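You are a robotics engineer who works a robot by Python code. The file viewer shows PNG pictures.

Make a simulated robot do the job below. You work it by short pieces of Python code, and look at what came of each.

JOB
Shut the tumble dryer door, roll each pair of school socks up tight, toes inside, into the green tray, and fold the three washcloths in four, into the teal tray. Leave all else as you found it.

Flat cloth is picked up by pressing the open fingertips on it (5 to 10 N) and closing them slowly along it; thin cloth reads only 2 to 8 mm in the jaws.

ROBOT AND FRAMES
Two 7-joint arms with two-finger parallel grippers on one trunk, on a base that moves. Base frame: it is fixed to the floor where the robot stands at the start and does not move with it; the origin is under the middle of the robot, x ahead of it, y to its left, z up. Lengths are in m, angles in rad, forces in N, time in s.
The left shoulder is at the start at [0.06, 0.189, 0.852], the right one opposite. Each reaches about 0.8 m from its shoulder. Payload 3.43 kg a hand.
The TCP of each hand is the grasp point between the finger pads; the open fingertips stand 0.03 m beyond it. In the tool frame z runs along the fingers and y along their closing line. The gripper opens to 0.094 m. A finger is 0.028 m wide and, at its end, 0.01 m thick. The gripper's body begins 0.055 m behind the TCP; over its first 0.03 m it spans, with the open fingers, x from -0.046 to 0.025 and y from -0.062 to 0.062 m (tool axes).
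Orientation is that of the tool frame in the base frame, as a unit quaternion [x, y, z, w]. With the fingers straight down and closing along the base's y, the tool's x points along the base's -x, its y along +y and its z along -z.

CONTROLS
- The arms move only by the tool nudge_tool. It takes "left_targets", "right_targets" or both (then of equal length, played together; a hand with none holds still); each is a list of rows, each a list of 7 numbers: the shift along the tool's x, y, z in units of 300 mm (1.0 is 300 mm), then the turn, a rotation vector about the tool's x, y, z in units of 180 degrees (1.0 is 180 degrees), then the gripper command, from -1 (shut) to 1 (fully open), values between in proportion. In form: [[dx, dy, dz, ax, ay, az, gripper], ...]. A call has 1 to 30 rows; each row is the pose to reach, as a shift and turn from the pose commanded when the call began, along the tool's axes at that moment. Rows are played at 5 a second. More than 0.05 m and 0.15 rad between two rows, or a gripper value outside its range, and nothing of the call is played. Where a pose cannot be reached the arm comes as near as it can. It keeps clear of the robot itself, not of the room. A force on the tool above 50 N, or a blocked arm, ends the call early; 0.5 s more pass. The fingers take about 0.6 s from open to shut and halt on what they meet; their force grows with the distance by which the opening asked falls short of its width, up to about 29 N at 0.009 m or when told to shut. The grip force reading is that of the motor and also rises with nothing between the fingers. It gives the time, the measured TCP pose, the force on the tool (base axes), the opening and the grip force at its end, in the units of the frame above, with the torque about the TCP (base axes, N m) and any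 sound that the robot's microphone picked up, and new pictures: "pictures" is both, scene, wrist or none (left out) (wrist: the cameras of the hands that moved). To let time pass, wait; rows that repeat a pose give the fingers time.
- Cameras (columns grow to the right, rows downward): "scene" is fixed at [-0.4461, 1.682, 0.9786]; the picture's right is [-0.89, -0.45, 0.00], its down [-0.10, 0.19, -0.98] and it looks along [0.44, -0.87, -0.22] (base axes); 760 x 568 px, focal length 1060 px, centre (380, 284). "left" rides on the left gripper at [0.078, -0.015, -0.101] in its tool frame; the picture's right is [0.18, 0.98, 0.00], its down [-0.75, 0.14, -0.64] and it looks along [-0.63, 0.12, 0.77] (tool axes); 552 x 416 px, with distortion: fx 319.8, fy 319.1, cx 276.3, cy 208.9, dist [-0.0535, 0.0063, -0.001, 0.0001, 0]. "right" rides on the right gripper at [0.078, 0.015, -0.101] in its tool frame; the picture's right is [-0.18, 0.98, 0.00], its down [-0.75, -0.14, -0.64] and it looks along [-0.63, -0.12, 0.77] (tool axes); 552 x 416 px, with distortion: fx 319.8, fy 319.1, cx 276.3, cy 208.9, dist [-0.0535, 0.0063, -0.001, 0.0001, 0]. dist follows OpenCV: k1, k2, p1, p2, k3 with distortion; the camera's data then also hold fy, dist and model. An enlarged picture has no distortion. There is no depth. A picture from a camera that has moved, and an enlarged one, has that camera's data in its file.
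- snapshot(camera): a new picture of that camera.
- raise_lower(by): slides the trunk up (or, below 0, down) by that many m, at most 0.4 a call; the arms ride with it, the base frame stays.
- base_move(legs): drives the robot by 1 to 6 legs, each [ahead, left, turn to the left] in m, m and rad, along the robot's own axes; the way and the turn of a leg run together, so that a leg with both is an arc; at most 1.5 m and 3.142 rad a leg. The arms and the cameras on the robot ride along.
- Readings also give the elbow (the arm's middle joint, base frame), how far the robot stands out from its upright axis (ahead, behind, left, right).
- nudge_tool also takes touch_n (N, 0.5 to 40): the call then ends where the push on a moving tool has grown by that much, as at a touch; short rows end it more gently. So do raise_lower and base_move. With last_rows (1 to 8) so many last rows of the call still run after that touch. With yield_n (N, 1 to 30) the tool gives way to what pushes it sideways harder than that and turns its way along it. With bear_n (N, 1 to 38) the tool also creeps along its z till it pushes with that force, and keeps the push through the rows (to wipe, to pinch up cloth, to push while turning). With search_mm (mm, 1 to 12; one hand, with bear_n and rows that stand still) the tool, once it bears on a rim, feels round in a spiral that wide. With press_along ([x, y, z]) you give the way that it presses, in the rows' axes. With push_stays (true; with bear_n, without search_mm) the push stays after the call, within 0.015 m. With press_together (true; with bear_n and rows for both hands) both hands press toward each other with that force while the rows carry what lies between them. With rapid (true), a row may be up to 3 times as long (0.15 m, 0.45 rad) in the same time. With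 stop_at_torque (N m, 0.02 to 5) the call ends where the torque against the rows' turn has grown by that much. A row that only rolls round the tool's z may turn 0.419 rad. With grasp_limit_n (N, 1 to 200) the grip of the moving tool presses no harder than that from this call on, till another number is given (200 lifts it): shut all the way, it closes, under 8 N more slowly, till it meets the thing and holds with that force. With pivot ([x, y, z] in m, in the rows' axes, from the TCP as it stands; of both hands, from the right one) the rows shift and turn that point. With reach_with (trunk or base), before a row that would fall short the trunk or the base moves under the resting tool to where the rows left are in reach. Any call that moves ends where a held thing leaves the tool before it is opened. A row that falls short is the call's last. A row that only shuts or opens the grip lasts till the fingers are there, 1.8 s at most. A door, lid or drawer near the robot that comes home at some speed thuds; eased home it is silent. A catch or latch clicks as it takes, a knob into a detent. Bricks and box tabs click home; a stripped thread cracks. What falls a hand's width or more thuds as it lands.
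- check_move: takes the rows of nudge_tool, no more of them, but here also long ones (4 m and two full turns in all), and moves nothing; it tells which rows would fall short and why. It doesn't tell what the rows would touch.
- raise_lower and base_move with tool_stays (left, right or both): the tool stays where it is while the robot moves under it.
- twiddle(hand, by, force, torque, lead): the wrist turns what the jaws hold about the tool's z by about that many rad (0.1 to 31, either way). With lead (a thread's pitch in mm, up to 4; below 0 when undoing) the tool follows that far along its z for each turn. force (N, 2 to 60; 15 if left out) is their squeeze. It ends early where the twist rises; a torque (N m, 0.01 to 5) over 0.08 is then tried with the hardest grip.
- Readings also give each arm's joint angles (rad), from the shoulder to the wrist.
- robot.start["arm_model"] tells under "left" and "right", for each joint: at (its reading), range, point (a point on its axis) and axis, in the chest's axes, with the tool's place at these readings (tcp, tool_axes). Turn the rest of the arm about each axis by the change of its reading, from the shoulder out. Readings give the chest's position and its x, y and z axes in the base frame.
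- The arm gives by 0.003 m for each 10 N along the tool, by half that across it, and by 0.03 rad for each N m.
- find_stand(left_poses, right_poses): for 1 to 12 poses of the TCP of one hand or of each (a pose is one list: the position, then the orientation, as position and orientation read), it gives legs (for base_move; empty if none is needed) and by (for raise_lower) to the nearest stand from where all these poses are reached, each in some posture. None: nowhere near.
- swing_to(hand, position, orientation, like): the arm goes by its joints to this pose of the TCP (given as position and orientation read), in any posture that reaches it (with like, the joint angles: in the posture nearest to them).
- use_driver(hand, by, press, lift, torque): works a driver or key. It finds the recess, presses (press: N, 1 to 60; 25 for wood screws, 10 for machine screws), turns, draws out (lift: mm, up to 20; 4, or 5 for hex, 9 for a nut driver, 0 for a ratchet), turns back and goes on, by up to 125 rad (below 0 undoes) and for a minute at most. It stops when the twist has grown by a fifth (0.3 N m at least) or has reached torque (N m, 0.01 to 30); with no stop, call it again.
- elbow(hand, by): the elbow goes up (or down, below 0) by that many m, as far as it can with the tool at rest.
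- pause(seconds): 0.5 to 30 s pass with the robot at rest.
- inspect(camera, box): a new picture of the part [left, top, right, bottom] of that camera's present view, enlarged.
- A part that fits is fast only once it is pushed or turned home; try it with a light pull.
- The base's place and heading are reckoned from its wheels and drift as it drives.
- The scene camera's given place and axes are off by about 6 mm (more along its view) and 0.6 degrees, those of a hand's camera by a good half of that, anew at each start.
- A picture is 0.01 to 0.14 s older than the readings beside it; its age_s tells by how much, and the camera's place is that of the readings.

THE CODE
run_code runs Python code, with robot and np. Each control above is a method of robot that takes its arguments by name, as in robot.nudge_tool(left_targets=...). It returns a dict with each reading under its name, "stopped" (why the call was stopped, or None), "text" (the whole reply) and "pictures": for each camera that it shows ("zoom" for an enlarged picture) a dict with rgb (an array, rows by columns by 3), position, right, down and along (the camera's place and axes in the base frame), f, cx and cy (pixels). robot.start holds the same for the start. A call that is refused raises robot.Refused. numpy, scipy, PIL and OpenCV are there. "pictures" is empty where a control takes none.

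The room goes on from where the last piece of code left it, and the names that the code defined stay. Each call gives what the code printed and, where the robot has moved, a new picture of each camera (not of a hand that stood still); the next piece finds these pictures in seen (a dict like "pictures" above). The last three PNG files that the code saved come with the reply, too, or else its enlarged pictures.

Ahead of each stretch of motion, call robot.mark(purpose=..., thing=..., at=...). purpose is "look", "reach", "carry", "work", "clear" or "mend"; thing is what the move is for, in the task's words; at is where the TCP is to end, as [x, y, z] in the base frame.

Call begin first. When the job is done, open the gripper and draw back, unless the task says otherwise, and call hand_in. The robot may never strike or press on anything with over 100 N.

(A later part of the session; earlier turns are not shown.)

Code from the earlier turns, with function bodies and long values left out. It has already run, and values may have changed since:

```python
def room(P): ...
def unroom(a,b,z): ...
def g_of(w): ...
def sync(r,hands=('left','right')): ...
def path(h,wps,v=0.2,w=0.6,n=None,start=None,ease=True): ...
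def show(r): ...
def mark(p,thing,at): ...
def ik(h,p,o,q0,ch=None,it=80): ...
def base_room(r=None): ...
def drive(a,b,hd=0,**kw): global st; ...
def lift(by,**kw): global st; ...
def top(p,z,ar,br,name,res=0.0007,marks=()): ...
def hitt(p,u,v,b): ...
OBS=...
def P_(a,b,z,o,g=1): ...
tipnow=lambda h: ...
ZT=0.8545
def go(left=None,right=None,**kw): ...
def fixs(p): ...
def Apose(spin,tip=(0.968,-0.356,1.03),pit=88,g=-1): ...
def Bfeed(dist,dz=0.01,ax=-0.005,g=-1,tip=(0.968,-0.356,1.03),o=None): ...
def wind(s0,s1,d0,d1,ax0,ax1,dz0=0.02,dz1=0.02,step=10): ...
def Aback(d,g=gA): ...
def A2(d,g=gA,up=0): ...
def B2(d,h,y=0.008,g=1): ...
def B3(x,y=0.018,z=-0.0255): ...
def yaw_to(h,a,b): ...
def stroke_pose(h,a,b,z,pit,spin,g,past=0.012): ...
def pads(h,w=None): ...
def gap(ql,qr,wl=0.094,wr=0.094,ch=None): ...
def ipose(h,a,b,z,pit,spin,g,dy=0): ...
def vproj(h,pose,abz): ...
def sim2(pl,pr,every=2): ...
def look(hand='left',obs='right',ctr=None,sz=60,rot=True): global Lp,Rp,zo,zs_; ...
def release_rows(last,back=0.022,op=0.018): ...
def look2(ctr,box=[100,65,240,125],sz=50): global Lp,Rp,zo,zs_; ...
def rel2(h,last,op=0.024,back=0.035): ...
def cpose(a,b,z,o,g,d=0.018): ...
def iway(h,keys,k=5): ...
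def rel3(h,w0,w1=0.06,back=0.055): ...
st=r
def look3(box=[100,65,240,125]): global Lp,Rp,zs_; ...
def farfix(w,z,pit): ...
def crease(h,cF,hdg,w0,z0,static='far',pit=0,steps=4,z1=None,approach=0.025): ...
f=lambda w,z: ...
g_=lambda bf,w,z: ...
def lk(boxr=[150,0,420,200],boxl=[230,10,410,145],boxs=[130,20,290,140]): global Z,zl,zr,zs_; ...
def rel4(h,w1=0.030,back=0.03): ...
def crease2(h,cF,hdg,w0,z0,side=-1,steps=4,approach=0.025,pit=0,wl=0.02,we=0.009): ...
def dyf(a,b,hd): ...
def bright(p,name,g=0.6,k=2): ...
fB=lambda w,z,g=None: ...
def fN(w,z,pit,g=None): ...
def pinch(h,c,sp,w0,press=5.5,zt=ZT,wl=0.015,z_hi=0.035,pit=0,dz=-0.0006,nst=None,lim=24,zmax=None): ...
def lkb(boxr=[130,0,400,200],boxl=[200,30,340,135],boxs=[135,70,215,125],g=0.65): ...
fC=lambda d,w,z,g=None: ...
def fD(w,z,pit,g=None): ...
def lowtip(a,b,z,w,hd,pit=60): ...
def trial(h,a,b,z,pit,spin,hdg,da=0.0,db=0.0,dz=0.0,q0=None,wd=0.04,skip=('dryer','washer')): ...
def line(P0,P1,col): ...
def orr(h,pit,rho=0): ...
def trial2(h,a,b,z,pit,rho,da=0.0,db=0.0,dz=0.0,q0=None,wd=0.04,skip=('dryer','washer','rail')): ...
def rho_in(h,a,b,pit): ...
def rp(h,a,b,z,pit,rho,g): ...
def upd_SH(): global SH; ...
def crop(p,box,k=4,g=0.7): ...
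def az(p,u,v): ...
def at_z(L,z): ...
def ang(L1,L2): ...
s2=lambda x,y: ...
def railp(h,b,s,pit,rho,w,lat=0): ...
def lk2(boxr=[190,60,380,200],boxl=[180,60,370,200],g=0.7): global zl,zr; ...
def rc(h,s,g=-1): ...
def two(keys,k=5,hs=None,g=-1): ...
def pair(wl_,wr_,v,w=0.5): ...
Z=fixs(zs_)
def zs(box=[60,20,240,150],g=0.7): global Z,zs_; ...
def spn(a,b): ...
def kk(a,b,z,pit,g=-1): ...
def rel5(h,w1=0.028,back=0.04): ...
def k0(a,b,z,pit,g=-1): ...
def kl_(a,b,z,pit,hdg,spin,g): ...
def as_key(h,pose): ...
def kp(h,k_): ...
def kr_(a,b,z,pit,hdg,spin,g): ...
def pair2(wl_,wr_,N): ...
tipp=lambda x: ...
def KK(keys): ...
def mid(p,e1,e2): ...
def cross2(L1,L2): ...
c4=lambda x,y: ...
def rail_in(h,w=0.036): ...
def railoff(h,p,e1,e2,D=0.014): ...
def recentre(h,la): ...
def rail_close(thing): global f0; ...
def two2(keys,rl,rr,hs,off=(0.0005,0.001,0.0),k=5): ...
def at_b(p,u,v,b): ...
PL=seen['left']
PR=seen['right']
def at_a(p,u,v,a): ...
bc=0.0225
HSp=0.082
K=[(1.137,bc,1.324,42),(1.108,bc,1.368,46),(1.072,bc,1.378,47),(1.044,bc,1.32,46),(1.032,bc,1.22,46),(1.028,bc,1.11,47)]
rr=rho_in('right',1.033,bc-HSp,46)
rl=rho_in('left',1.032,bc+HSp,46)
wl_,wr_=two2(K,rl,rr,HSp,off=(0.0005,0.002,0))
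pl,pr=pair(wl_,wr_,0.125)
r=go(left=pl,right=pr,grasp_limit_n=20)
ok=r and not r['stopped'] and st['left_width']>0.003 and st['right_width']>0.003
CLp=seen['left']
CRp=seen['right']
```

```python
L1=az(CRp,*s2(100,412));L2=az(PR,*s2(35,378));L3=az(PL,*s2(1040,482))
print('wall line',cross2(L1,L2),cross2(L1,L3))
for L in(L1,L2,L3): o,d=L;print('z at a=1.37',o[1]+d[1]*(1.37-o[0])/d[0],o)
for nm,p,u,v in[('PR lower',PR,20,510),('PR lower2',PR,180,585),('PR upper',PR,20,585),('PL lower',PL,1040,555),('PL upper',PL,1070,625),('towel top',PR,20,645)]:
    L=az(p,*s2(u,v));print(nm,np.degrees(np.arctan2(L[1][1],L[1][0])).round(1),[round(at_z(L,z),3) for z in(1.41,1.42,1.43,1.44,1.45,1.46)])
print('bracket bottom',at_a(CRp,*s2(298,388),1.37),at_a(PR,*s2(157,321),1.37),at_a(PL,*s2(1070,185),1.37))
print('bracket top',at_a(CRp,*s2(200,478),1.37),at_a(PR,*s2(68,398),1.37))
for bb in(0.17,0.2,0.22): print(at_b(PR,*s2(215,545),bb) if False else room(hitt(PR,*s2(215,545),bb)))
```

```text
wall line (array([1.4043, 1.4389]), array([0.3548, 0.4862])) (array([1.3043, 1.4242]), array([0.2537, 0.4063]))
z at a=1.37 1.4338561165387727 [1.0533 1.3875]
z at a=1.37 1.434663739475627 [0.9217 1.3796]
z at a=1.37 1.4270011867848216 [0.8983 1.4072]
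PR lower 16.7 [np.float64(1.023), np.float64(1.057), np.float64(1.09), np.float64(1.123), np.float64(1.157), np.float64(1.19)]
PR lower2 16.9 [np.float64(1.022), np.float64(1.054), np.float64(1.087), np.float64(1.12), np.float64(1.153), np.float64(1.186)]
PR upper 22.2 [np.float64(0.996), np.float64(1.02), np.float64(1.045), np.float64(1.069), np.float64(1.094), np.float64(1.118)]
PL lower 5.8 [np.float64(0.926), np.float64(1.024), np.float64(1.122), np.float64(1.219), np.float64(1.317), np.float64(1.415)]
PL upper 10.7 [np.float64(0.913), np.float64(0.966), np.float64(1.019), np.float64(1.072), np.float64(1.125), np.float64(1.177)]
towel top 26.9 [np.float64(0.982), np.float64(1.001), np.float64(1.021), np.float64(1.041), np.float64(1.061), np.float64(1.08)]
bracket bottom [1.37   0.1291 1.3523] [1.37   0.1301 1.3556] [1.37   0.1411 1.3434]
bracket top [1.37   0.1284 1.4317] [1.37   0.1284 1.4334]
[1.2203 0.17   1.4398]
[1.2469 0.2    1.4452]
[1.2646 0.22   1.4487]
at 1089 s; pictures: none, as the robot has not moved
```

```python
print('shelf seen at least to b',at_a(CRp,*s2(0,345),1.37),at_a(PL,*s2(965,570),1.37),at_a(PL,*s2(1000,600),1.1))
OBS['washshelf']=((1.09,1.4),(-0.15,0.7),(1.43,1.6))
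K=[(1.10,bc,1.304,43),(1.07,bc,1.312,45),(1.04,bc,1.322,46),(1.024,bc,1.29,46),(1.024,bc,1.22,46),(1.026,bc,1.11,47)]
rr=rho_in('right',1.025,bc-HSp,46);rl=rho_in('left',1.024,bc+HSp,46)
wl_,wr_=two2(K,rl,rr,HSp,off=(0.0005,0.002,0)); pl,pr=pair(wl_,wr_,0.085)
print(len(pl))
for i in range(6):
    o=[]
    for x in(pl[i],pr[i]):
        pts=np.array([room(x[0]+x[1].apply([sx,sy,sz])) for sx in(-0.046,0.025) for sy in(-0.062,0.062) for sz in(-0.055,-0.085)])
        o.append(np.round([np.hypot(max(0,1.095-p[0]),max(0,1.433-p[2])) for p in pts],3).min())
    print(i,np.round(room(tipp(pl[i])),3),np.round(room(tipp(pr[i])),3),o)
sim2(pl,pr,2)
```

```text
shelf seen at least to b [ 1.37   -0.0071  1.4355] [ 1.37   -0.1128  1.4278] [1.1    0.0579 1.4284]
21
0 [1.114 0.103 1.303] [ 1.117 -0.059  1.317] [np.float64(0.009), np.float64(0.003)]
1 [1.104 0.104 1.302] [ 1.11  -0.059  1.309] [np.float64(0.022), np.float64(0.012)]
2 [1.094 0.105 1.303] [ 1.1   -0.06   1.306] [np.float64(0.029), np.float64(0.021)]
3 [1.082 0.104 1.306] [ 1.088 -0.059  1.309] [np.float64(0.036), np.float64(0.031)]
4 [1.069 0.104 1.31 ] [ 1.075 -0.06   1.313] [np.float64(0.046), np.float64(0.037)]
5 [1.055 0.105 1.315] [ 1.061 -0.059  1.318] [np.float64(0.058), np.float64(0.047)]
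0 [ 0.03  0.55 -0.04  1.35  0.01  0.57 -1.6 ] 0.0 [-0.34  0.68 -0.07  1.18  0.13  0.56 -1.44] 0.0 (0.096, 'body', 'body') {'rail': (0.049, 'fing'), 'washshelf': (0.004, 'body')} {'rail': (0.049, 'fing'), 'washshelf': (-0.005, 'body')}
2 [ 0.03  0.45 -0.    1.5  -0.01  0.45 -1.58] 0.0 [-0.34  0.61 -0.03  1.28  0.16  0.49 -1.46] 0.0 (0.098, 'body', 'body') {'washshelf': (0.021, 'body')} {'washshelf': (0.013, 'body')}
4 [ 0.03  0.34  0.02  1.62 -0.01  0.38 -1.59] 0.0 [-0.37  0.49 -0.    1.43  0.13  0.4  -1.43] 0.0 (0.098, 'body', 'body') {'washshelf': (0.032, 'fing')} {'washshelf': (0.026, 'fing')}
6 [ 0.04  0.23  0.04  1.74 -0.    0.34 -1.6 ] 0.0 [-0.4   0.38  0.02  1.56  0.07  0.34 -1.36] 0.0 (0.098, 'body', 'body') {'washshelf': (0.046, 'fing')} {'washshelf': (0.04, 'fing')}
8 [ 0.04  0.19  0.09  1.85  0.    0.22 -1.6 ] 0.0 [-0.42  0.32  0.07  1.68  0.04  0.23 -1.32] 0.0 (0.098, 'body', 'body') {} {}
10 [ 0.04  0.22  0.14  1.89  0.    0.09 -1.6 ] 0.0 [-0.42  0.35  0.12  1.72  0.07  0.11 -1.35] 0.0 (0.098, 'body', 'body') {} {}
12 [ 0.04  0.26  0.19  1.92  0.   -0.03 -1.61] 0.0 [-0.42  0.26  0.42  1.59  0.23  0.03 -1.51] 0.0 (0.098, 'body', 'body') {} {}
14 [ 0.04  0.31  0.24  1.93 -0.   -0.14 -1.6 ] 0.0 [-0.42  0.12  0.83  1.32  0.27  0.02 -1.55] 0.0 (0.098, 'body', 'body') {} {}
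16 [ 0.04  0.36  0.28  1.93 -0.   -0.23 -1.6 ] 0.0 [-0.42  0.05  1.09  1.13  0.29  0.01 -1.57] 0.0 (0.098, 'body', 'body') {} {}
18 [ 0.04  0.41  0.31  1.92 -0.   -0.31 -1.6 ] 0.0 [-0.42  0.03  1.27  0.98  0.29  0.01 -1.58] 0.0 (0.098, 'body', 'body') {} {}
20 [ 0.04  0.45  0.34  1.91 -0.   -0.37 -1.6 ] 0.0 [-0.42  0.03  1.4   0.84  0.29  0.   -1.58] 0.0 (0.098, 'body', 'body') {} {}
at 1089 s; pictures: none, as the robot has not moved
```

```python
upd_SH()
K=[(1.102,bc,1.302,43),(1.07,bc,1.310,45),(1.04,bc,1.32,46),(1.026,bc,1.29,46),(1.025,bc,1.22,46),(1.026,bc,1.11,47)]
r0=rho_in('right',1.026,bc-HSp,46);rl=rho_in('left',1.025,bc+HSp,46);print(r0,rl)
for rr in r0+np.array([-0.8,-0.5,-0.25,0,0.25]):
    wl_,wr_=two2(K,rl,rr,HSp,off=(0.0005,0.002,0)); pl,pr=pair(wl_,wr_,0.085)
    q=np.array(st['right_joint angles']);ql=np.array(st['left_joint angles']);m=[];ml=[]
    for x,y in zip(pr,pl):
        q,e=ik('right',x[0],x[1],q);m.append(q[4]);ql,e=ik('left',y[0],y[1],ql);ml.append(ql[4])
    print(round(rr,2),np.round(m[8:15],2),np.round(q,2),np.round(ml[8:15],2))
```

```text
{'left': array([0.5015, 0.082 ]), 'right': array([ 0.5035, -0.2957])}
18.013037858617775 -1.7697649206270238
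17.21 [-0.06 -0.09 -0.13 -0.24 -0.37 -0.44 -0.48] [-0.43  0.02  1.45  0.78 -0.59  0.04 -0.69] [-0. -0. -0. -0. -0. -0. -0.]
17.51 [-0.03 -0.05 -0.07 -0.15 -0.26 -0.31 -0.34] [-0.43  0.02  1.45  0.79 -0.45  0.04 -0.83] [-0. -0. -0. -0. -0. -0. -0.]
17.76 [-0.01 -0.01 -0.02 -0.05 -0.11  0.09  0.07] [-0.42  0.47  0.47  1.63  0.04 -0.29 -1.32] [-0. -0. -0. -0. -0. -0. -0.]
18.01 [ 0.02  0.02  0.02  0.03  0.02 -0.02 -0.02] [-0.42  0.54  0.34  1.72  0.01 -0.32 -1.3 ] [-0. -0. -0. -0. -0. -0. -0.]
18.26 [0.05 0.05 0.07 0.15 0.25 0.27 0.29] [-0.42  0.03  1.4   0.84  0.32  0.   -1.6 ] [-0. -0. -0. -0. -0. -0. -0.]
at 1089 s; pictures: none, as the robot has not moved
```

```python
wl_,wr_=two2(K,rl,r0,HSp,off=(0.0005,0.002,0)); pl,pr=pair(wl_,wr_,0.085)
mark('mend','purple washcloth',pr[7][0])
r=go(left=pl,right=pr)
print(tipnow('left'),tipnow('right'))
zs([0,0,160,120])
```

```text
t=1094.2 stopped=None
 left: room[1.0142 0.1032 1.1223] F[-0.1  0.4  1.9] w=0.0057 gf=16.4 q[ 0.04  0.44  0.34  1.9  -0.01 -0.36 -1.59]
 right: room[ 1.0163 -0.0688  1.1255] F[-1.7 -0.1 -0.4] w=0.0054 gf=16.0 q[-0.42  0.53  0.36  1.71 -0.   -0.32 -1.28]
 | left joints allow a turn about the tool's z of: [1.396, -4.538] | right joints allow a turn about the tool's z of: [4.189, -1.571] | stops so far: 2, the hardest at 54 N
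[1.0358 0.104  1.1015] [ 1.037  -0.0595  1.106 ]
at 1095 s; pictures: scene, right, left, z.png
```

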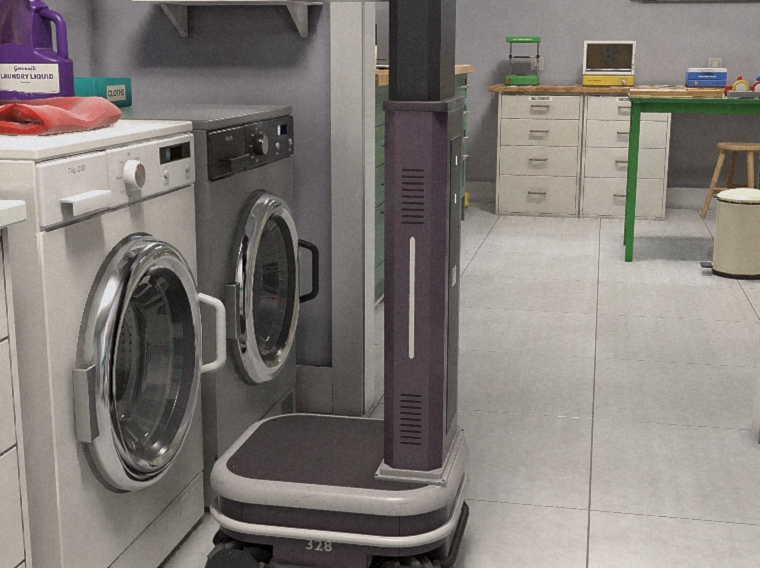

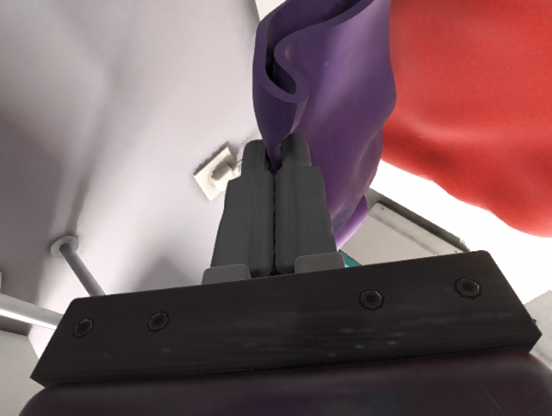

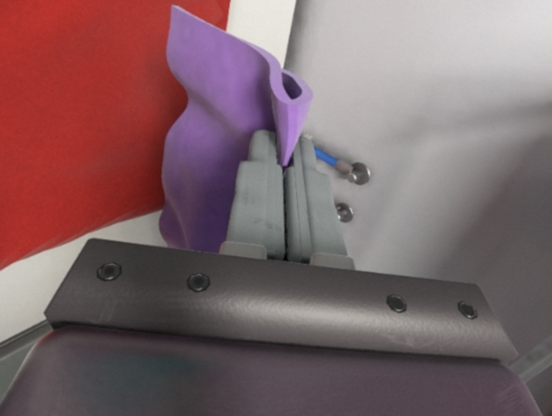

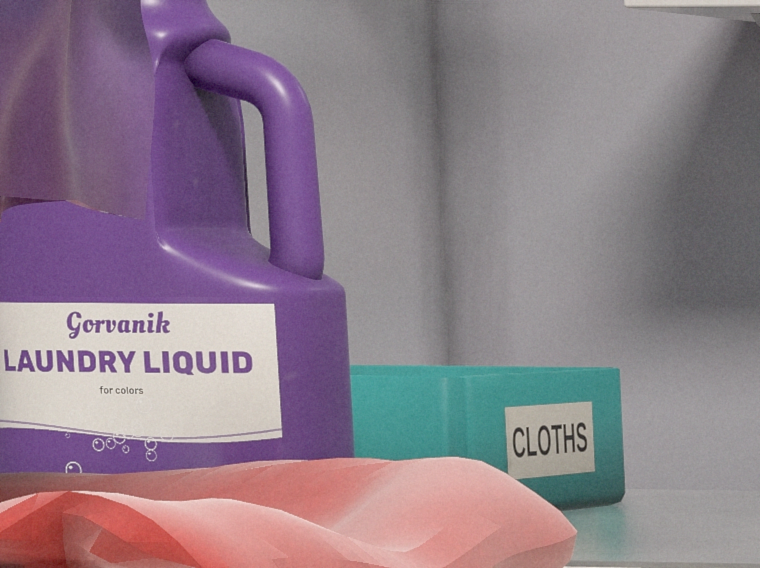

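```python
sync(st);print(st['chest position'],st['chest axes'],base_room())
mark('carry','purple washcloth',unroom(1.016,-0.36,1.125))
r=drive(0.452,-0.396);upd_SH()
print(tipnow('left'),tipnow('right'))
zs([30,0,170,105])
```

```text
[0.4652, 0.0164, 1.2624] [[0.9636, 0.2674, -0.0023], [-0.2674, 0.9636, -0.0006], [0.0021, 0.0012, 1.0]] [ 0.4489 -0.1105  0.449 ]
t=1096.8 stopped=None
 left: room[ 1.0188 -0.185   1.1219] F[-0.1  0.8  2.1] w=0.0057 gf=17.2 q[ 0.04  0.44  0.34  1.9  -0.01 -0.36 -1.58]
 right: room[ 1.0184 -0.3572  1.1256] F[-1.6  0.  -0.5] w=0.0054 gf=15.5 q[-0.42  0.53  0.36  1.71  0.01 -0.31 -1.29]
 | stops so far: 2, the hardest at 54 N
base [ 0.4518 -0.3893 -0.4104] [0.5409, -0.2548, 1.2623]
{'left': array([ 0.5147, -0.2   ]), 'right': array([ 0.512 , -0.5777])}
[ 1.0405 -0.1845  1.1012] [ 1.0392 -0.3482  1.106 ]
at 1098 s; pictures: scene, right, left, z.png
```

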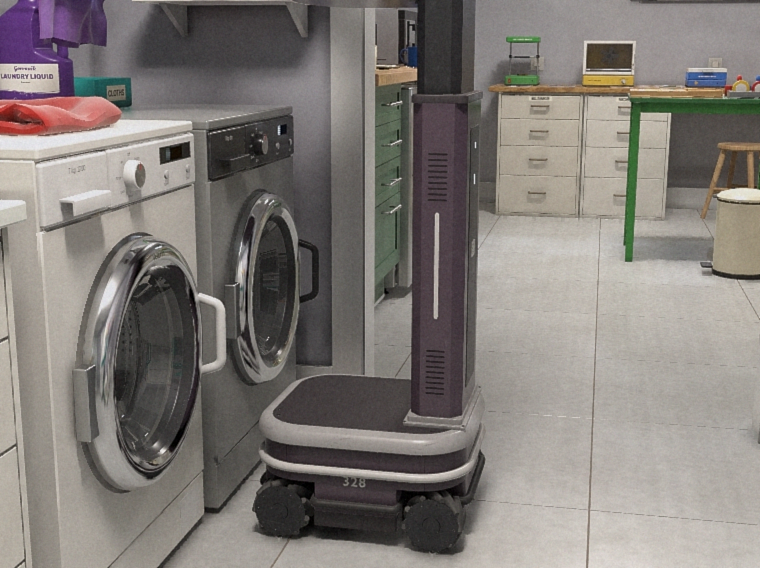

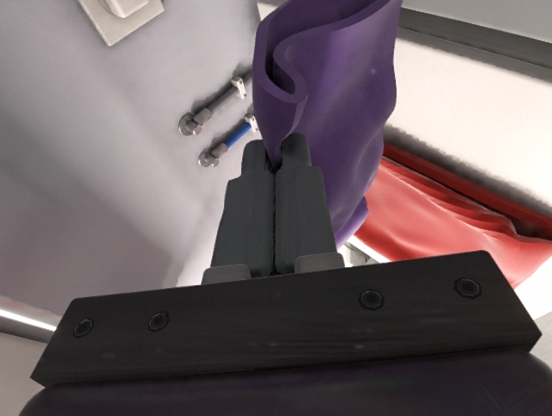

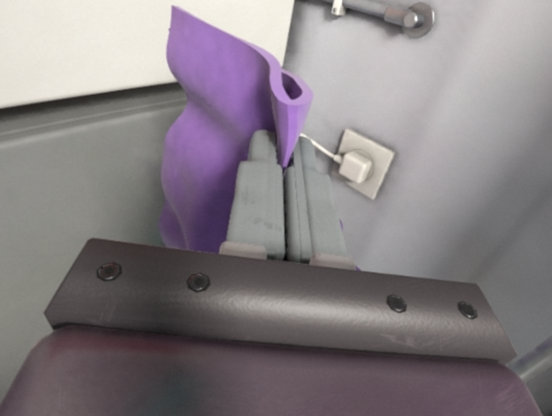

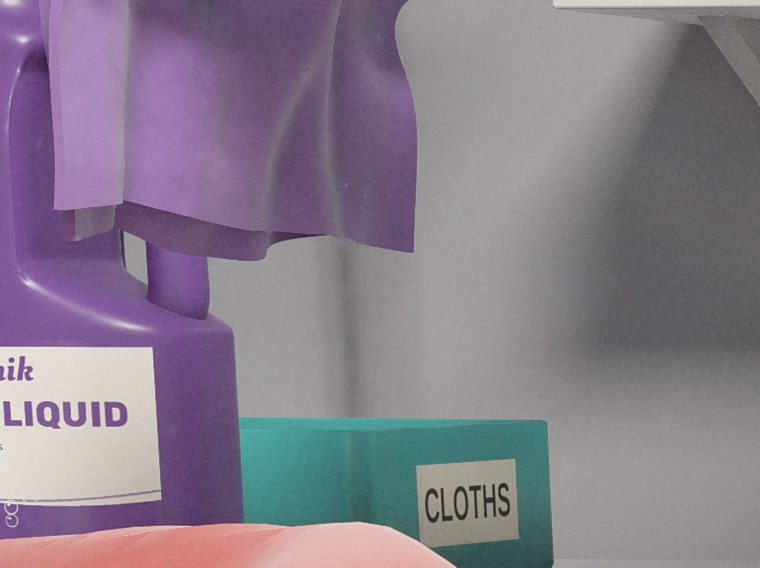

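```python
print(at_b(Z,55,208,-0.145),at_b(Z,68,240,-0.15),at_b(Z,200,222,-0.24),at_b(Z,230,260,-0.28),at_b(Z,414,252,-0.39))
b1=-0.45
K=[(1.052,-0.31,1.072,47),(1.07,-0.405,1.03,46),(1.079,b1+0.003,1.003,44),(1.077,b1,0.975,42),(1.063,b1,0.952,43),(1.036,b1,0.930,45),(1.002,b1,0.903,48),(0.976,b1,0.885,50),(0.955,b1,0.8725,53)]
wl_,wr_=two2(K,-1.8,17.7,HSp)
wl1,wr1=wl_[:11],wr_[:11]
pl,pr=pair(wl_,wr_,0.095)
print(len(pl));sim2(pl,pr,2)
```

```text
[ 1.0505 -0.145   1.0106] [ 1.0491 -0.15    0.9998] [ 1.0455 -0.24    1.007 ] [ 1.0552 -0.28    0.9938] [ 1.0341 -0.39    0.9975]
25
0 [ 0.01  0.47  0.35  1.88  0.05 -0.38 -1.62] 0.0 [-0.4   0.55  0.37  1.69 -0.05 -0.33 -1.26] 0.0 (0.097, 'body', 'body') {'rail': (0.049, 'fing')} {'rail': (0.049, 'fing')}
2 [-0.04  0.52  0.36  1.86  0.16 -0.41 -1.69] 0.0 [-0.35  0.58  0.38  1.69 -0.15 -0.37 -1.2 ] 0.0 (0.096, 'body', 'body') {'rail': (0.045, 'fing')} {'rail': (0.044, 'fing')}
4 [-0.11  0.57  0.35  1.82  0.28 -0.43 -1.75] 0.0 [-0.29  0.61  0.39  1.69 -0.26 -0.41 -1.14] 0.0 (0.095, 'body', 'body') {'rail': (0.043, 'fing')} {'rail': (0.043, 'fing')}
6 [-0.18  0.63  0.34  1.78  0.41 -0.44 -1.82] 0.0 [-0.21  0.64  0.39  1.69 -0.38 -0.45 -1.09] 0.0 (0.095, 'body', 'body') {'rail': (0.044, 'fing')} {}
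8 [-0.26  0.7   0.31  1.73  0.56 -0.44 -1.89] 0.0 [-0.12  0.68  0.38  1.68 -0.5  -0.48 -1.03] 0.0 (0.096, 'body', 'body') {'rail': (0.049, 'fing')} {}
10 [-0.34  0.8   0.26  1.65  0.72 -0.43 -1.99] 0.0 [-0.03  0.75  0.36  1.64 -0.64 -0.5  -0.97] 0.0 (0.096, 'body', 'body') {} {}
12 [-0.4   0.93  0.19  1.56  0.91 -0.4  -2.14] 0.0 [ 0.05  0.84  0.32  1.59 -0.8  -0.5  -0.88] 0.0 (0.097, 'body', 'body') {'bottle': (0.044, 'fing')} {}
14 [-0.41  1.    0.23  1.51  0.85 -0.41 -2.06] 0.0 [ 0.06  0.92  0.35  1.54 -0.76 -0.52 -0.93] 0.0 (0.097, 'body', 'body') {} {}
16 [-0.44  1.    0.34  1.53  0.7  -0.55 -1.86] 0.0 [ 0.06  0.92  0.46  1.56 -0.61 -0.66 -1.11] 0.0 (0.097, 'body', 'body') {} {}
18 [-0.48  1.01  0.41  1.56  0.63 -0.68 -1.73] 0.0 [ 0.07  0.94  0.54  1.59 -0.52 -0.79 -1.24] 0.0 (0.097, 'body', 'body') {} {}
20 [-0.52  1.04  0.47  1.57  0.6  -0.79 -1.65] 0.0 [ 0.07  0.97  0.6   1.6  -0.47 -0.92 -1.32] 0.0 (0.097, 'body', 'body') {} {}
22 [-0.55  1.06  0.51  1.58  0.6  -0.89 -1.59] 0.0 [ 0.08  1.    0.66  1.6  -0.45 -1.02 -1.38] 0.0 (0.097, 'body', 'body') {} {}
24 [-0.6   1.1   0.56  1.57  0.61 -1.   -1.53] 0.0 [ 0.09  1.04  0.71  1.59 -0.43 -1.15 -1.45] 0.0 (0.097, 'body', 'body') {} {}
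at 1098 s; pictures: none, as the robot has not moved
```

```python
K1=[(1.052,-0.31,1.072,47),(1.07,-0.405,1.03,46),(1.079,b1,1.0,44)]
wl_,wr_=two2(K1,-1.8,17.7,HSp);pl,pr=pair(wl_,wr_,0.11)
mark('carry','purple washcloth',pr[-1][0])
r=go(left=pl,right=pr)
print(tipnow('left'),tipnow('right'))
zs([30,0,170,105])
```

```text
t=1101.2 stopped=None
 left: room[ 1.0569 -0.3713  1.0204] F[-0.1  0.6  1.8] w=0.0057 gf=16.4 q[-0.4   0.92  0.21  1.56  0.9  -0.4  -2.12]
 right: room[ 1.0591 -0.5432  1.021 ] F[-1.5  0.1 -0.9] w=0.0054 gf=15.9 q[ 0.05  0.82  0.35  1.58 -0.78 -0.5  -0.89]
 | left joints allow a turn about the tool's z of: [0.873, -6.283] | right joints allow a turn about the tool's z of: [3.84, -3.316] | stops so far: 2, the hardest at 54 N
[ 1.0777 -0.3703  0.9988] [ 1.079  -0.5342  1.0005]
at 1102 s; pictures: scene, right, left, z.png
```

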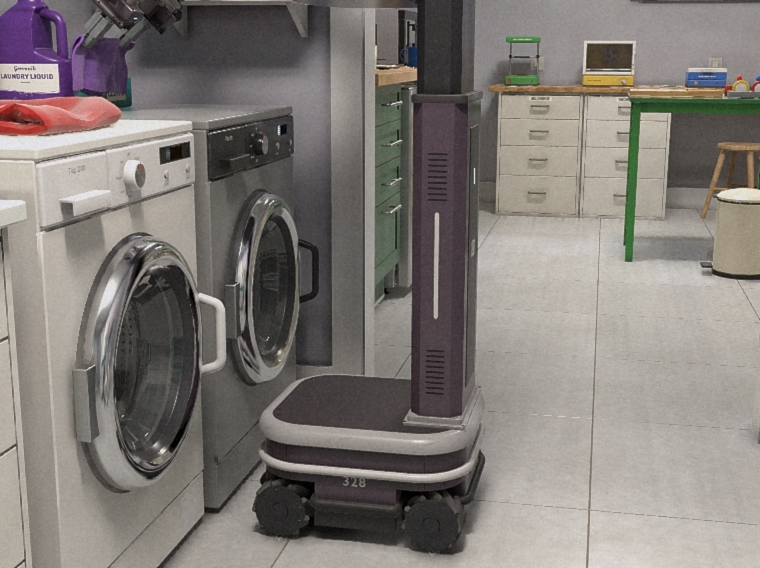

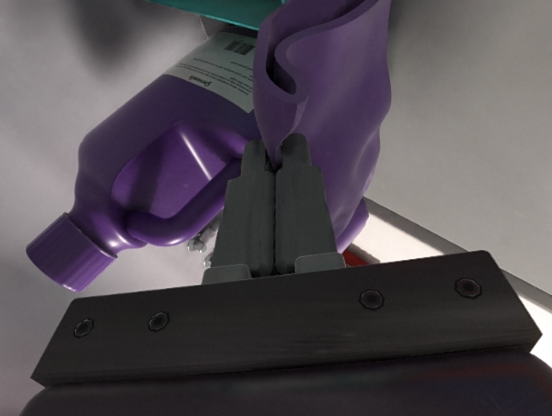

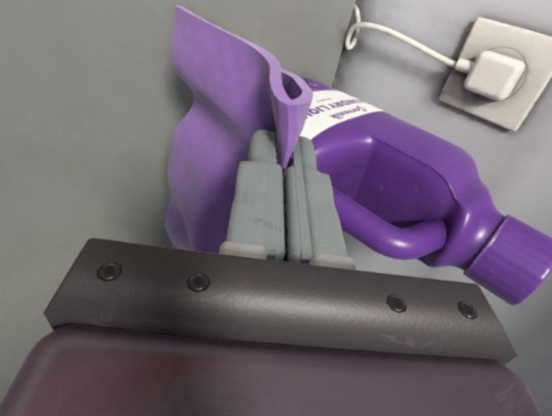

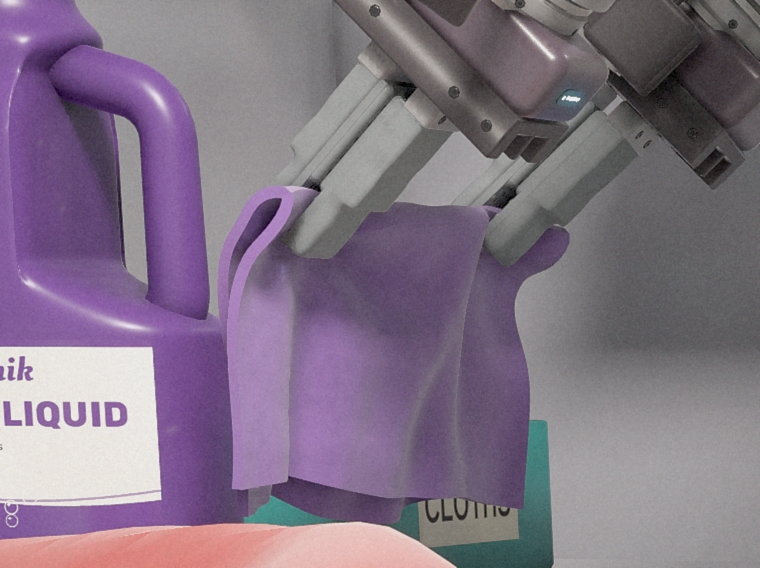

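```python
K2=[(1.077,b1,0.972,42),(1.062,b1,0.950,43),(1.036,b1,0.929,45),(1.002,b1,0.903,48),(0.977,b1,0.885,50),(0.956,b1,0.8728,53)]
wl_,wr_=two2(K2,-1.8,17.7,HSp);pl,pr=pair(wl_,wr_,0.075)
mark('work','purple washcloth',pr[-1][0])
r=go(left=pl,right=pr)
print(tipnow('left'),tipnow('right'))
zs([60,40,240,175])
```

```text
t=1104.9 stopped=None
 left: room[ 0.9305 -0.3707  0.8904] F[0.  0.7 2.2] w=0.0057 gf=16.6 q[-0.6   1.09  0.57  1.57  0.61 -1.   -1.54]
 right: room[ 0.9329 -0.5433  0.8905] F[-2.   0.3 -0.5] w=0.0054 gf=15.9 q[ 0.09  1.02  0.75  1.57 -0.43 -1.14 -1.44]
 | left joints allow a turn about the tool's z of: [1.396, -4.712] | right joints allow a turn about the tool's z of: [4.363, -1.571] | stops so far: 2, the hardest at 54 N
[ 0.9544 -0.3696  0.8724] [ 0.9558 -0.5341  0.8734]
at 1105 s; pictures: scene, right, left, z.png
```

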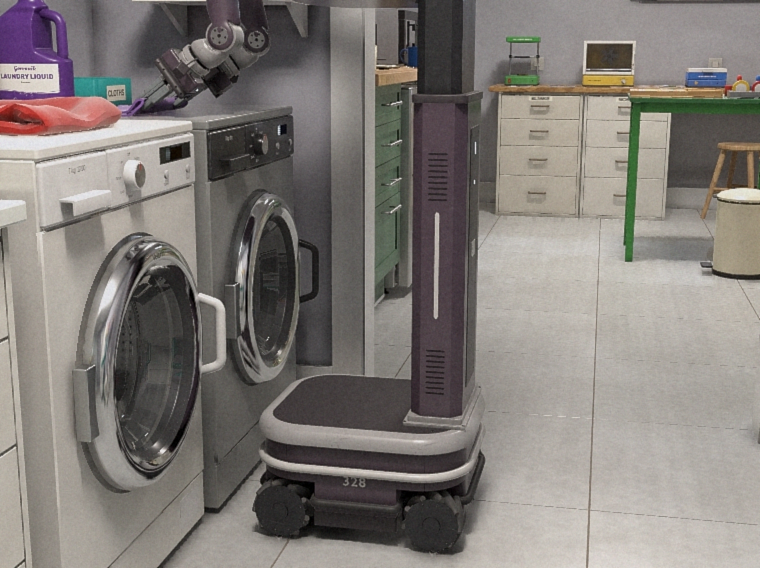

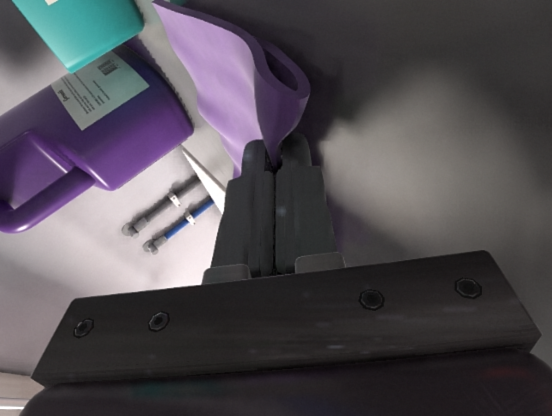

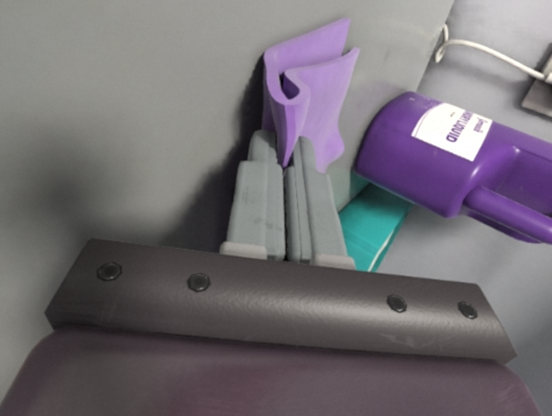

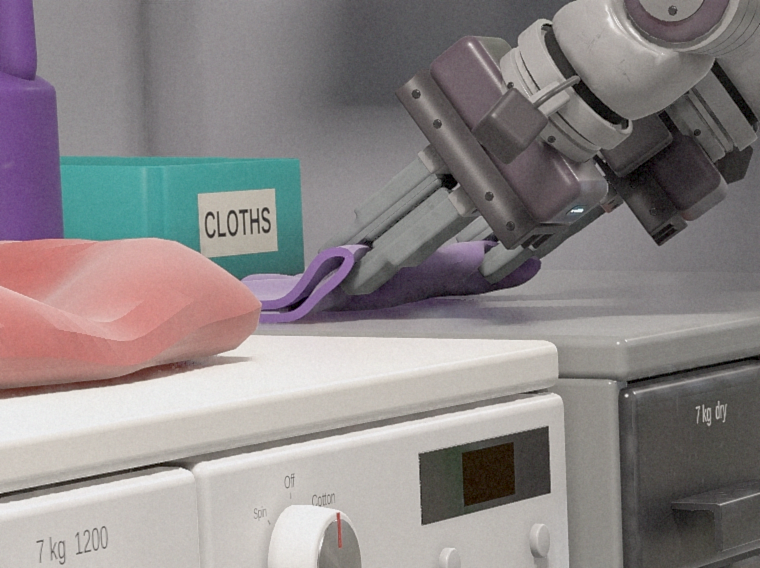

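```python
pl0=rel4('left',0.026,0.036);pr0=rel4('right',0.026,0.036)
kl0=as_key('left',pl0[-1]);kr0=as_key('right',pr0[-1]);G=g_of(0.056)
KL=[kl0,[0.918,-0.345,0.96,52,-91,g_of(0.035),19],[0.912,-0.26,1.06,50,-91,g_of(0.06),6],[0.91,-0.2,1.15,48,-90,1,0]]
KR=[kr0,[0.927,-0.542,0.945,46,66,g_of(0.035),9],[0.946,-0.52,0.972,28,36,g_of(0.045),0],[0.97,-0.478,0.968,10,4,G,0],k0(0.978,-0.452,0.955,0,G)]
pl1=path('left',iway('left',KL)[1:],v=0.14,start=pl0[-1]);pr1=path('right',iway('right',KR)[1:],v=0.15,w=0.65,start=pr0[-1])
print(len(pl0),len(pr0),len(pl1),len(pr1))
sim2(pl0+pl1,pr0+pr1,2)
```

```text
12 12 13 18
0 [-0.58  1.09  0.57  1.57  0.59 -0.99 -1.54] 0.0 [ 0.07  1.01  0.74  1.57 -0.41 -1.12 -1.44] 0.0 (0.097, 'body', 'body') {} {}
2 [-0.58  1.08  0.56  1.58  0.59 -0.99 -1.54] 0.0 [ 0.07  1.    0.74  1.58 -0.42 -1.11 -1.43] 0.0 (0.097, 'body', 'body') {} {}
4 [-0.59  1.07  0.57  1.59  0.6  -1.   -1.53] 0.0 [ 0.08  0.99  0.75  1.59 -0.42 -1.13 -1.44] 0.0 (0.099, 'body', 'body') {} {}
6 [-0.61  1.06  0.59  1.61  0.61 -1.02 -1.51] 0.0 [ 0.1   0.98  0.77  1.61 -0.44 -1.16 -1.46] 0.0 (0.103, 'body', 'body') {} {}
8 [-0.65  1.03  0.62  1.66  0.63 -1.05 -1.47] 0.0 [ 0.14  0.95  0.8   1.66 -0.46 -1.2  -1.49] 0.0 (0.109, 'body', 'body') {} {}
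10 [-0.66  0.98  0.62  1.7   0.64 -1.05 -1.47] 0.0 [ 0.14  0.9   0.81  1.7  -0.46 -1.2  -1.49] 0.0 (0.11, 'body', 'body') {} {}
12 [-0.64  0.9   0.63  1.78  0.6  -1.05 -1.47] 0.0 [ 0.1   0.81  0.79  1.79 -0.39 -1.16 -1.43] 0.0 (0.109, 'body', 'body') {} {}
14 [-0.57  0.76  0.64  1.91  0.51 -1.05 -1.48] 0.0 [ 0.03  0.71  0.75  1.88 -0.27 -1.04 -1.29] 0.0 (0.115, 'body', 'body') {} {}
16 [-0.45  0.59  0.64  2.06  0.38 -1.04 -1.51] 0.0 [-0.04  0.64  0.68  1.94 -0.16 -0.87 -1.11] 0.0 (0.134, 'body', 'body') {} {}
18 [-0.28  0.42  0.61  2.21  0.22 -0.98 -1.56] 0.0 [-0.1   0.59  0.59  1.95 -0.06 -0.64 -0.9 ] 0.0 (0.161, 'body', 'body') {} {}
20 [-0.14  0.26  0.52  2.33  0.11 -0.83 -1.59] 0.0 [-0.15  0.59  0.49  1.91  0.01 -0.37 -0.69] 0.0 (0.185, 'body', 'body') {} {}
22 [-0.04  0.14  0.43  2.39  0.03 -0.67 -1.58] 0.0 [-0.18  0.65  0.4   1.79  0.08 -0.07 -0.5 ] 0.0 (0.208, 'body', 'body') {} {}
24 [ 0.03  0.05  0.35  2.42 -0.03 -0.52 -1.56] 0.0 [-0.21  0.78  0.23  1.7  -0.02  0.19 -0.15] 0.0 (0.214, 'body', 'fore') {} {}
26 [ 0.03  0.05  0.35  2.42 -0.03 -0.52 -1.56] 0.0 [-0.24  0.87  0.17  1.56 -0.01  0.41  0.03] 0.0 (0.201, 'body', 'fore') {} {}
28 [ 0.03  0.05  0.35  2.42 -0.03 -0.52 -1.56] 0.0 [-0.27  0.97  0.12  1.44 -0.    0.58  0.2 ] 0.0 (0.19, 'body', 'fore') {} {}
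29 [ 0.03  0.05  0.35  2.42 -0.03 -0.52 -1.56] 0.0 [-0.28  1.02  0.1   1.38 -0.    0.65  0.27] 0.0 (0.185, 'body', 'fore') {} {}
at 1105 s; pictures: none, as the robot has not moved
```

```python
KL=[kl0,[0.92,-0.345,0.96,52,-91,g_of(0.035),19],[0.932,-0.26,1.06,49,-91,g_of(0.06),6],[0.945,-0.2,1.15,46,-90,1,0]]
pl1=path('left',iway('left',KL)[1:],v=0.14,start=pl0[-1])
mark('clear','purple washcloth',pr1[-1][0])
r=go(left=pl0+pl1,right=pr0+pr1,grasp_limit_n=200)
print(tipnow('left'),tipnow('right'))
P=robot.snapshot(camera='right')['pictures']['right'];PP=P
top(P,ZT+0.007,(0.9,1.13),(-0.62,-0.28),'top.png',0.0005)
zs([60,40,240,175])
```

```text
t=1112.1 stopped=None
 left: room[ 0.9236 -0.2024  1.1714] F[-0.1  0.4  2. ] w=0.0936 gf=0.0 q[ 0.    0.11  0.34  2.27  0.01 -0.39 -1.58]
 right: room[ 0.9775 -0.4545  0.985 ] F[-0.1  0.   0.5] w=0.0555 gf=0.0 q[-0.27  0.97  0.18  1.35  0.    0.65  0.27]
 | left joints allow a turn about the tool's z of: [1.396, -4.538] | right joints allow a turn about the tool's z of: [2.618, -3.142] | stops so far: 2, the hardest at 54 N
[ 0.9452 -0.2022  1.1506] [ 0.9774 -0.4545  0.955 ]
at 1112 s; pictures: scene, right, left, top.png, z.png
```

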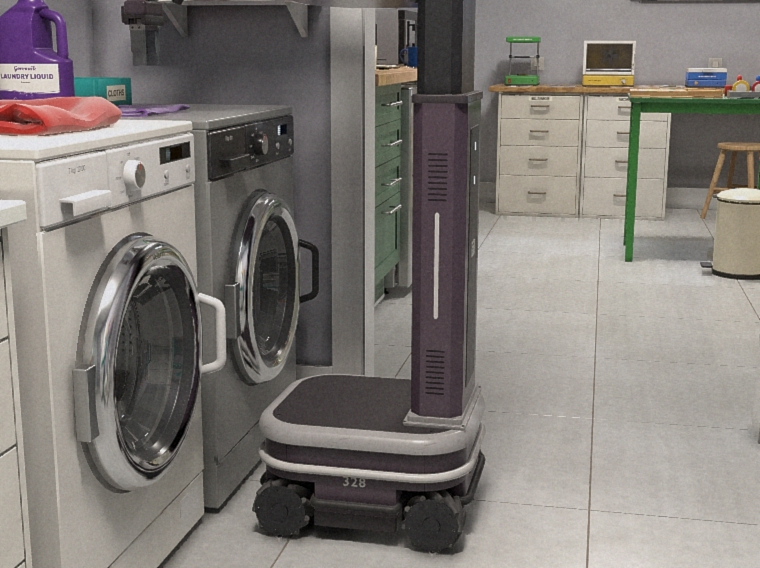

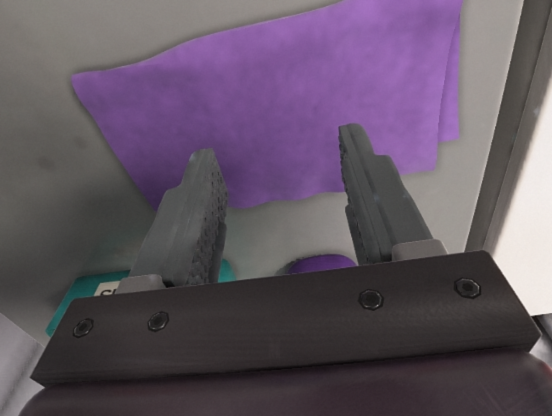

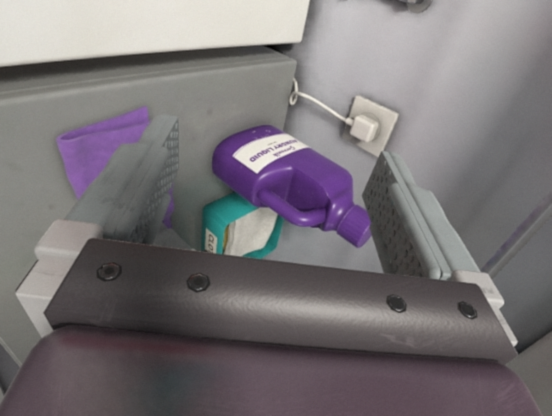

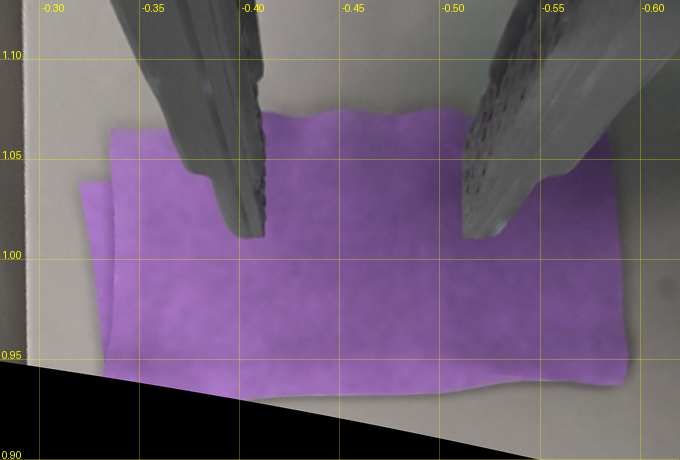

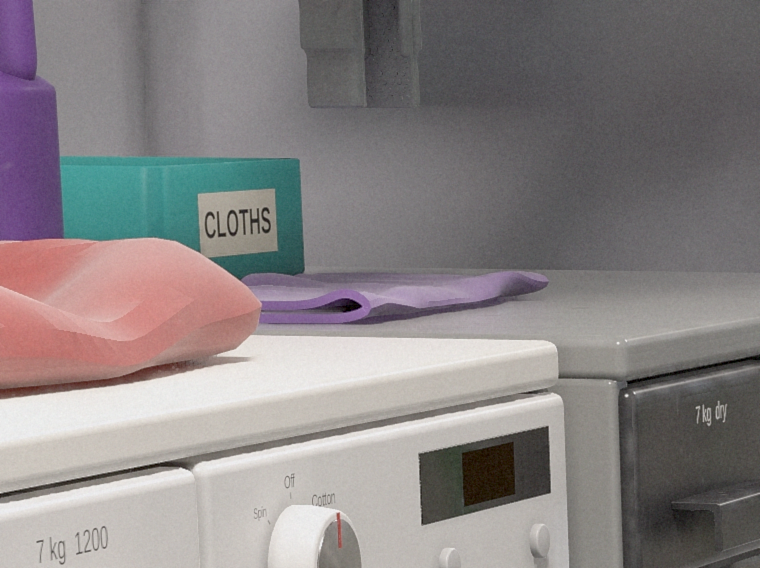

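```python
zl=robot.inspect(camera='left',box=[195,185,295,260])['pictures']['zoom'];bright(zl,'zl.png',0.8,2);W3=zl
zr=robot.inspect(camera='right',box=[40,30,280,210])['pictures']['zoom'];bright(zr,'zr.png',0.8,2)
zr2=robot.inspect(camera='right',box=[20,230,250,400])['pictures']['zoom'];bright(zr2,'zr2.png',0.8,2)
print(room(zl['position']))
```

```text
[ 0.8408 -0.1258  1.2325]
at 1112 s; pictures: zl.png, zr.png, zr2.png
```

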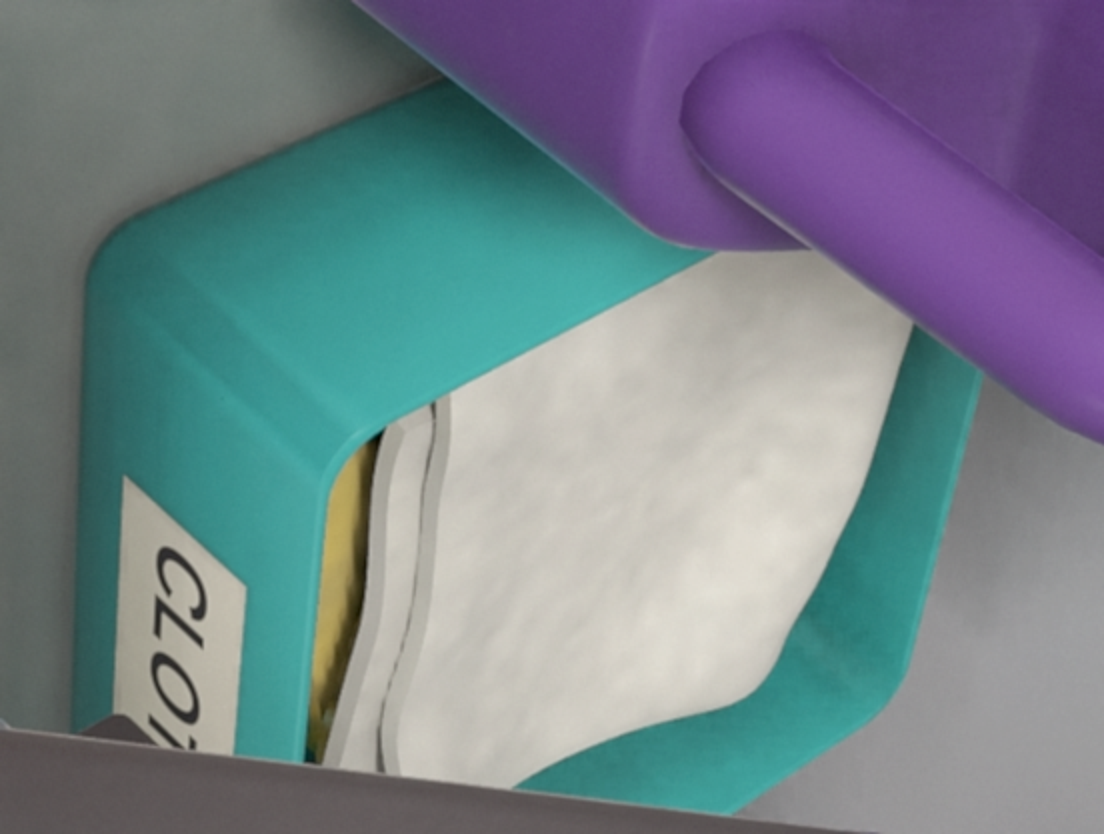

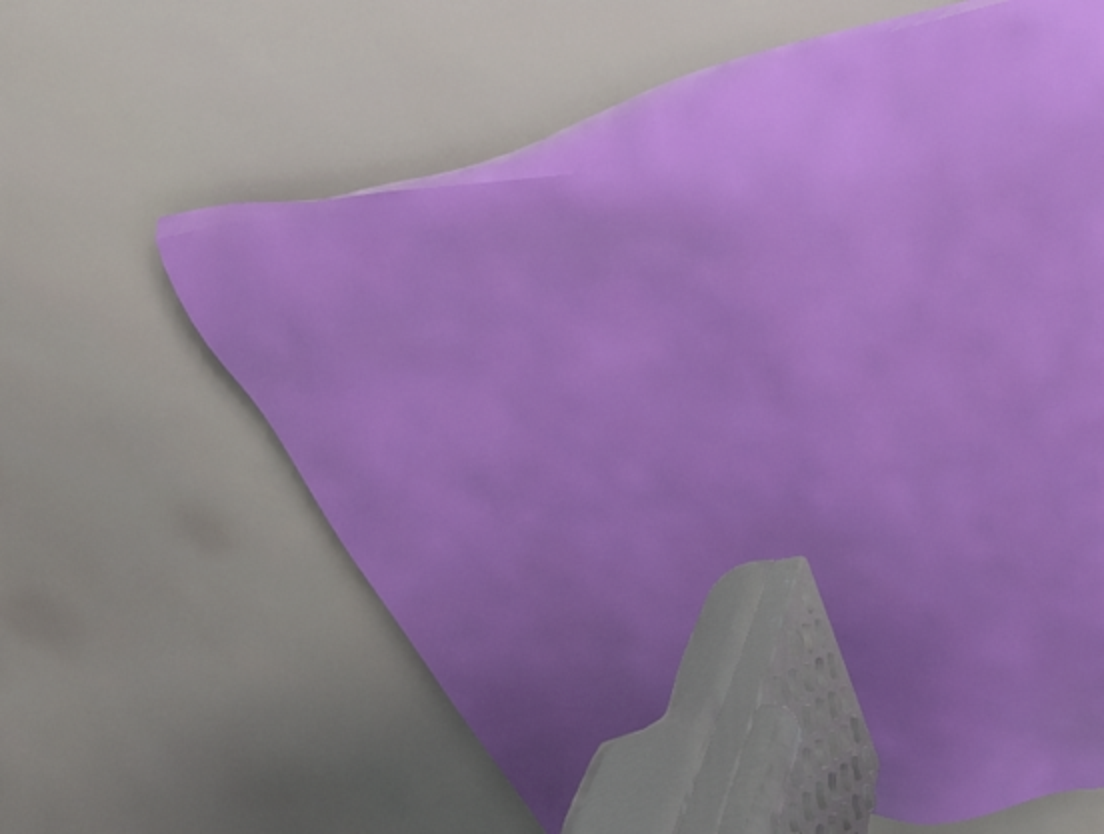

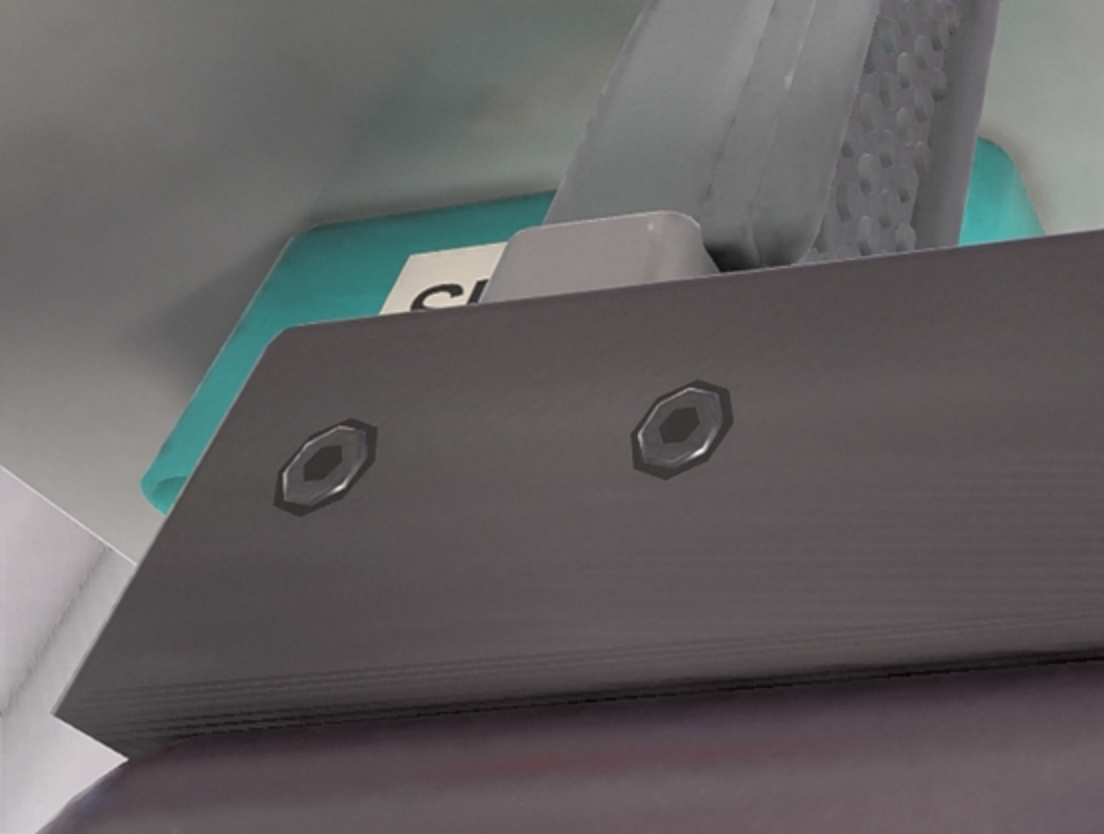

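```python
c=(1.007,-0.447)
mark('reach','purple washcloth',unroom(c[0],c[1],ZT+0.032))
r=lift(-0.125,tool_stays='right');upd_SH()
sp=-yaw_to('right',*c)+2
if not r['stopped']:
    r=pinch('right',c,sp,0.056,press=5.5,zt=ZT+0.002,wl=0.022,lim=24,zmax=ZT+0.014)
    print(tipnow('right'))
    P=robot.snapshot(camera='right')['pictures']['right']
    top(P,ZT+0.007,(0.9,1.13),(-0.62,-0.28),'top.png',0.0005)
    zs([90,70,210,160])
```

```text
t=1114.6 stopped=None
 left: room[ 0.9229 -0.2023  1.0474] F[0.  0.5 2. ] w=0.0936 gf=0.1 q[ 0.01  0.11  0.36  2.26  0.01 -0.39 -1.58]
 right: room[ 0.9774 -0.4541  0.9854] F[-0.1  0.3  0.4] w=0.0555 gf=0.1 q[-0.27  0.74  0.12  1.4  -0.    0.89  0.27]
 | stops so far: 2, the hardest at 54 N
[0.5411, -0.2577, 1.1403] [-0.71, 0.28]
{'left': array([ 0.5142, -0.2026]), 'right': array([ 0.5114, -0.5803])}
touch [ 1.0079 -0.4463  0.8601] [-0.3, -0.7, 3.6] True
t=1121.2 stopped=None
 left: room[ 0.9228 -0.2021  1.0464] F[-0.2  0.6  2. ] w=0.0936 gf=0.1 q[ 0.01  0.11  0.36  2.26  0.01 -0.4  -1.58]
 right: room[ 1.0079 -0.4462  0.8915] F[0.8 0.2 5.3] w=0.0111 gf=21.6 q[-0.27  1.    0.14  1.2   0.    0.8   0.23]
 | right joints allow a turn about the tool's z of: [2.793, -3.142] | stops so far: 2, the hardest at 54 N
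[ 1.0081 -0.4461  0.8615]
at 1121 s; pictures: scene, right, left, top.png, z.png
```

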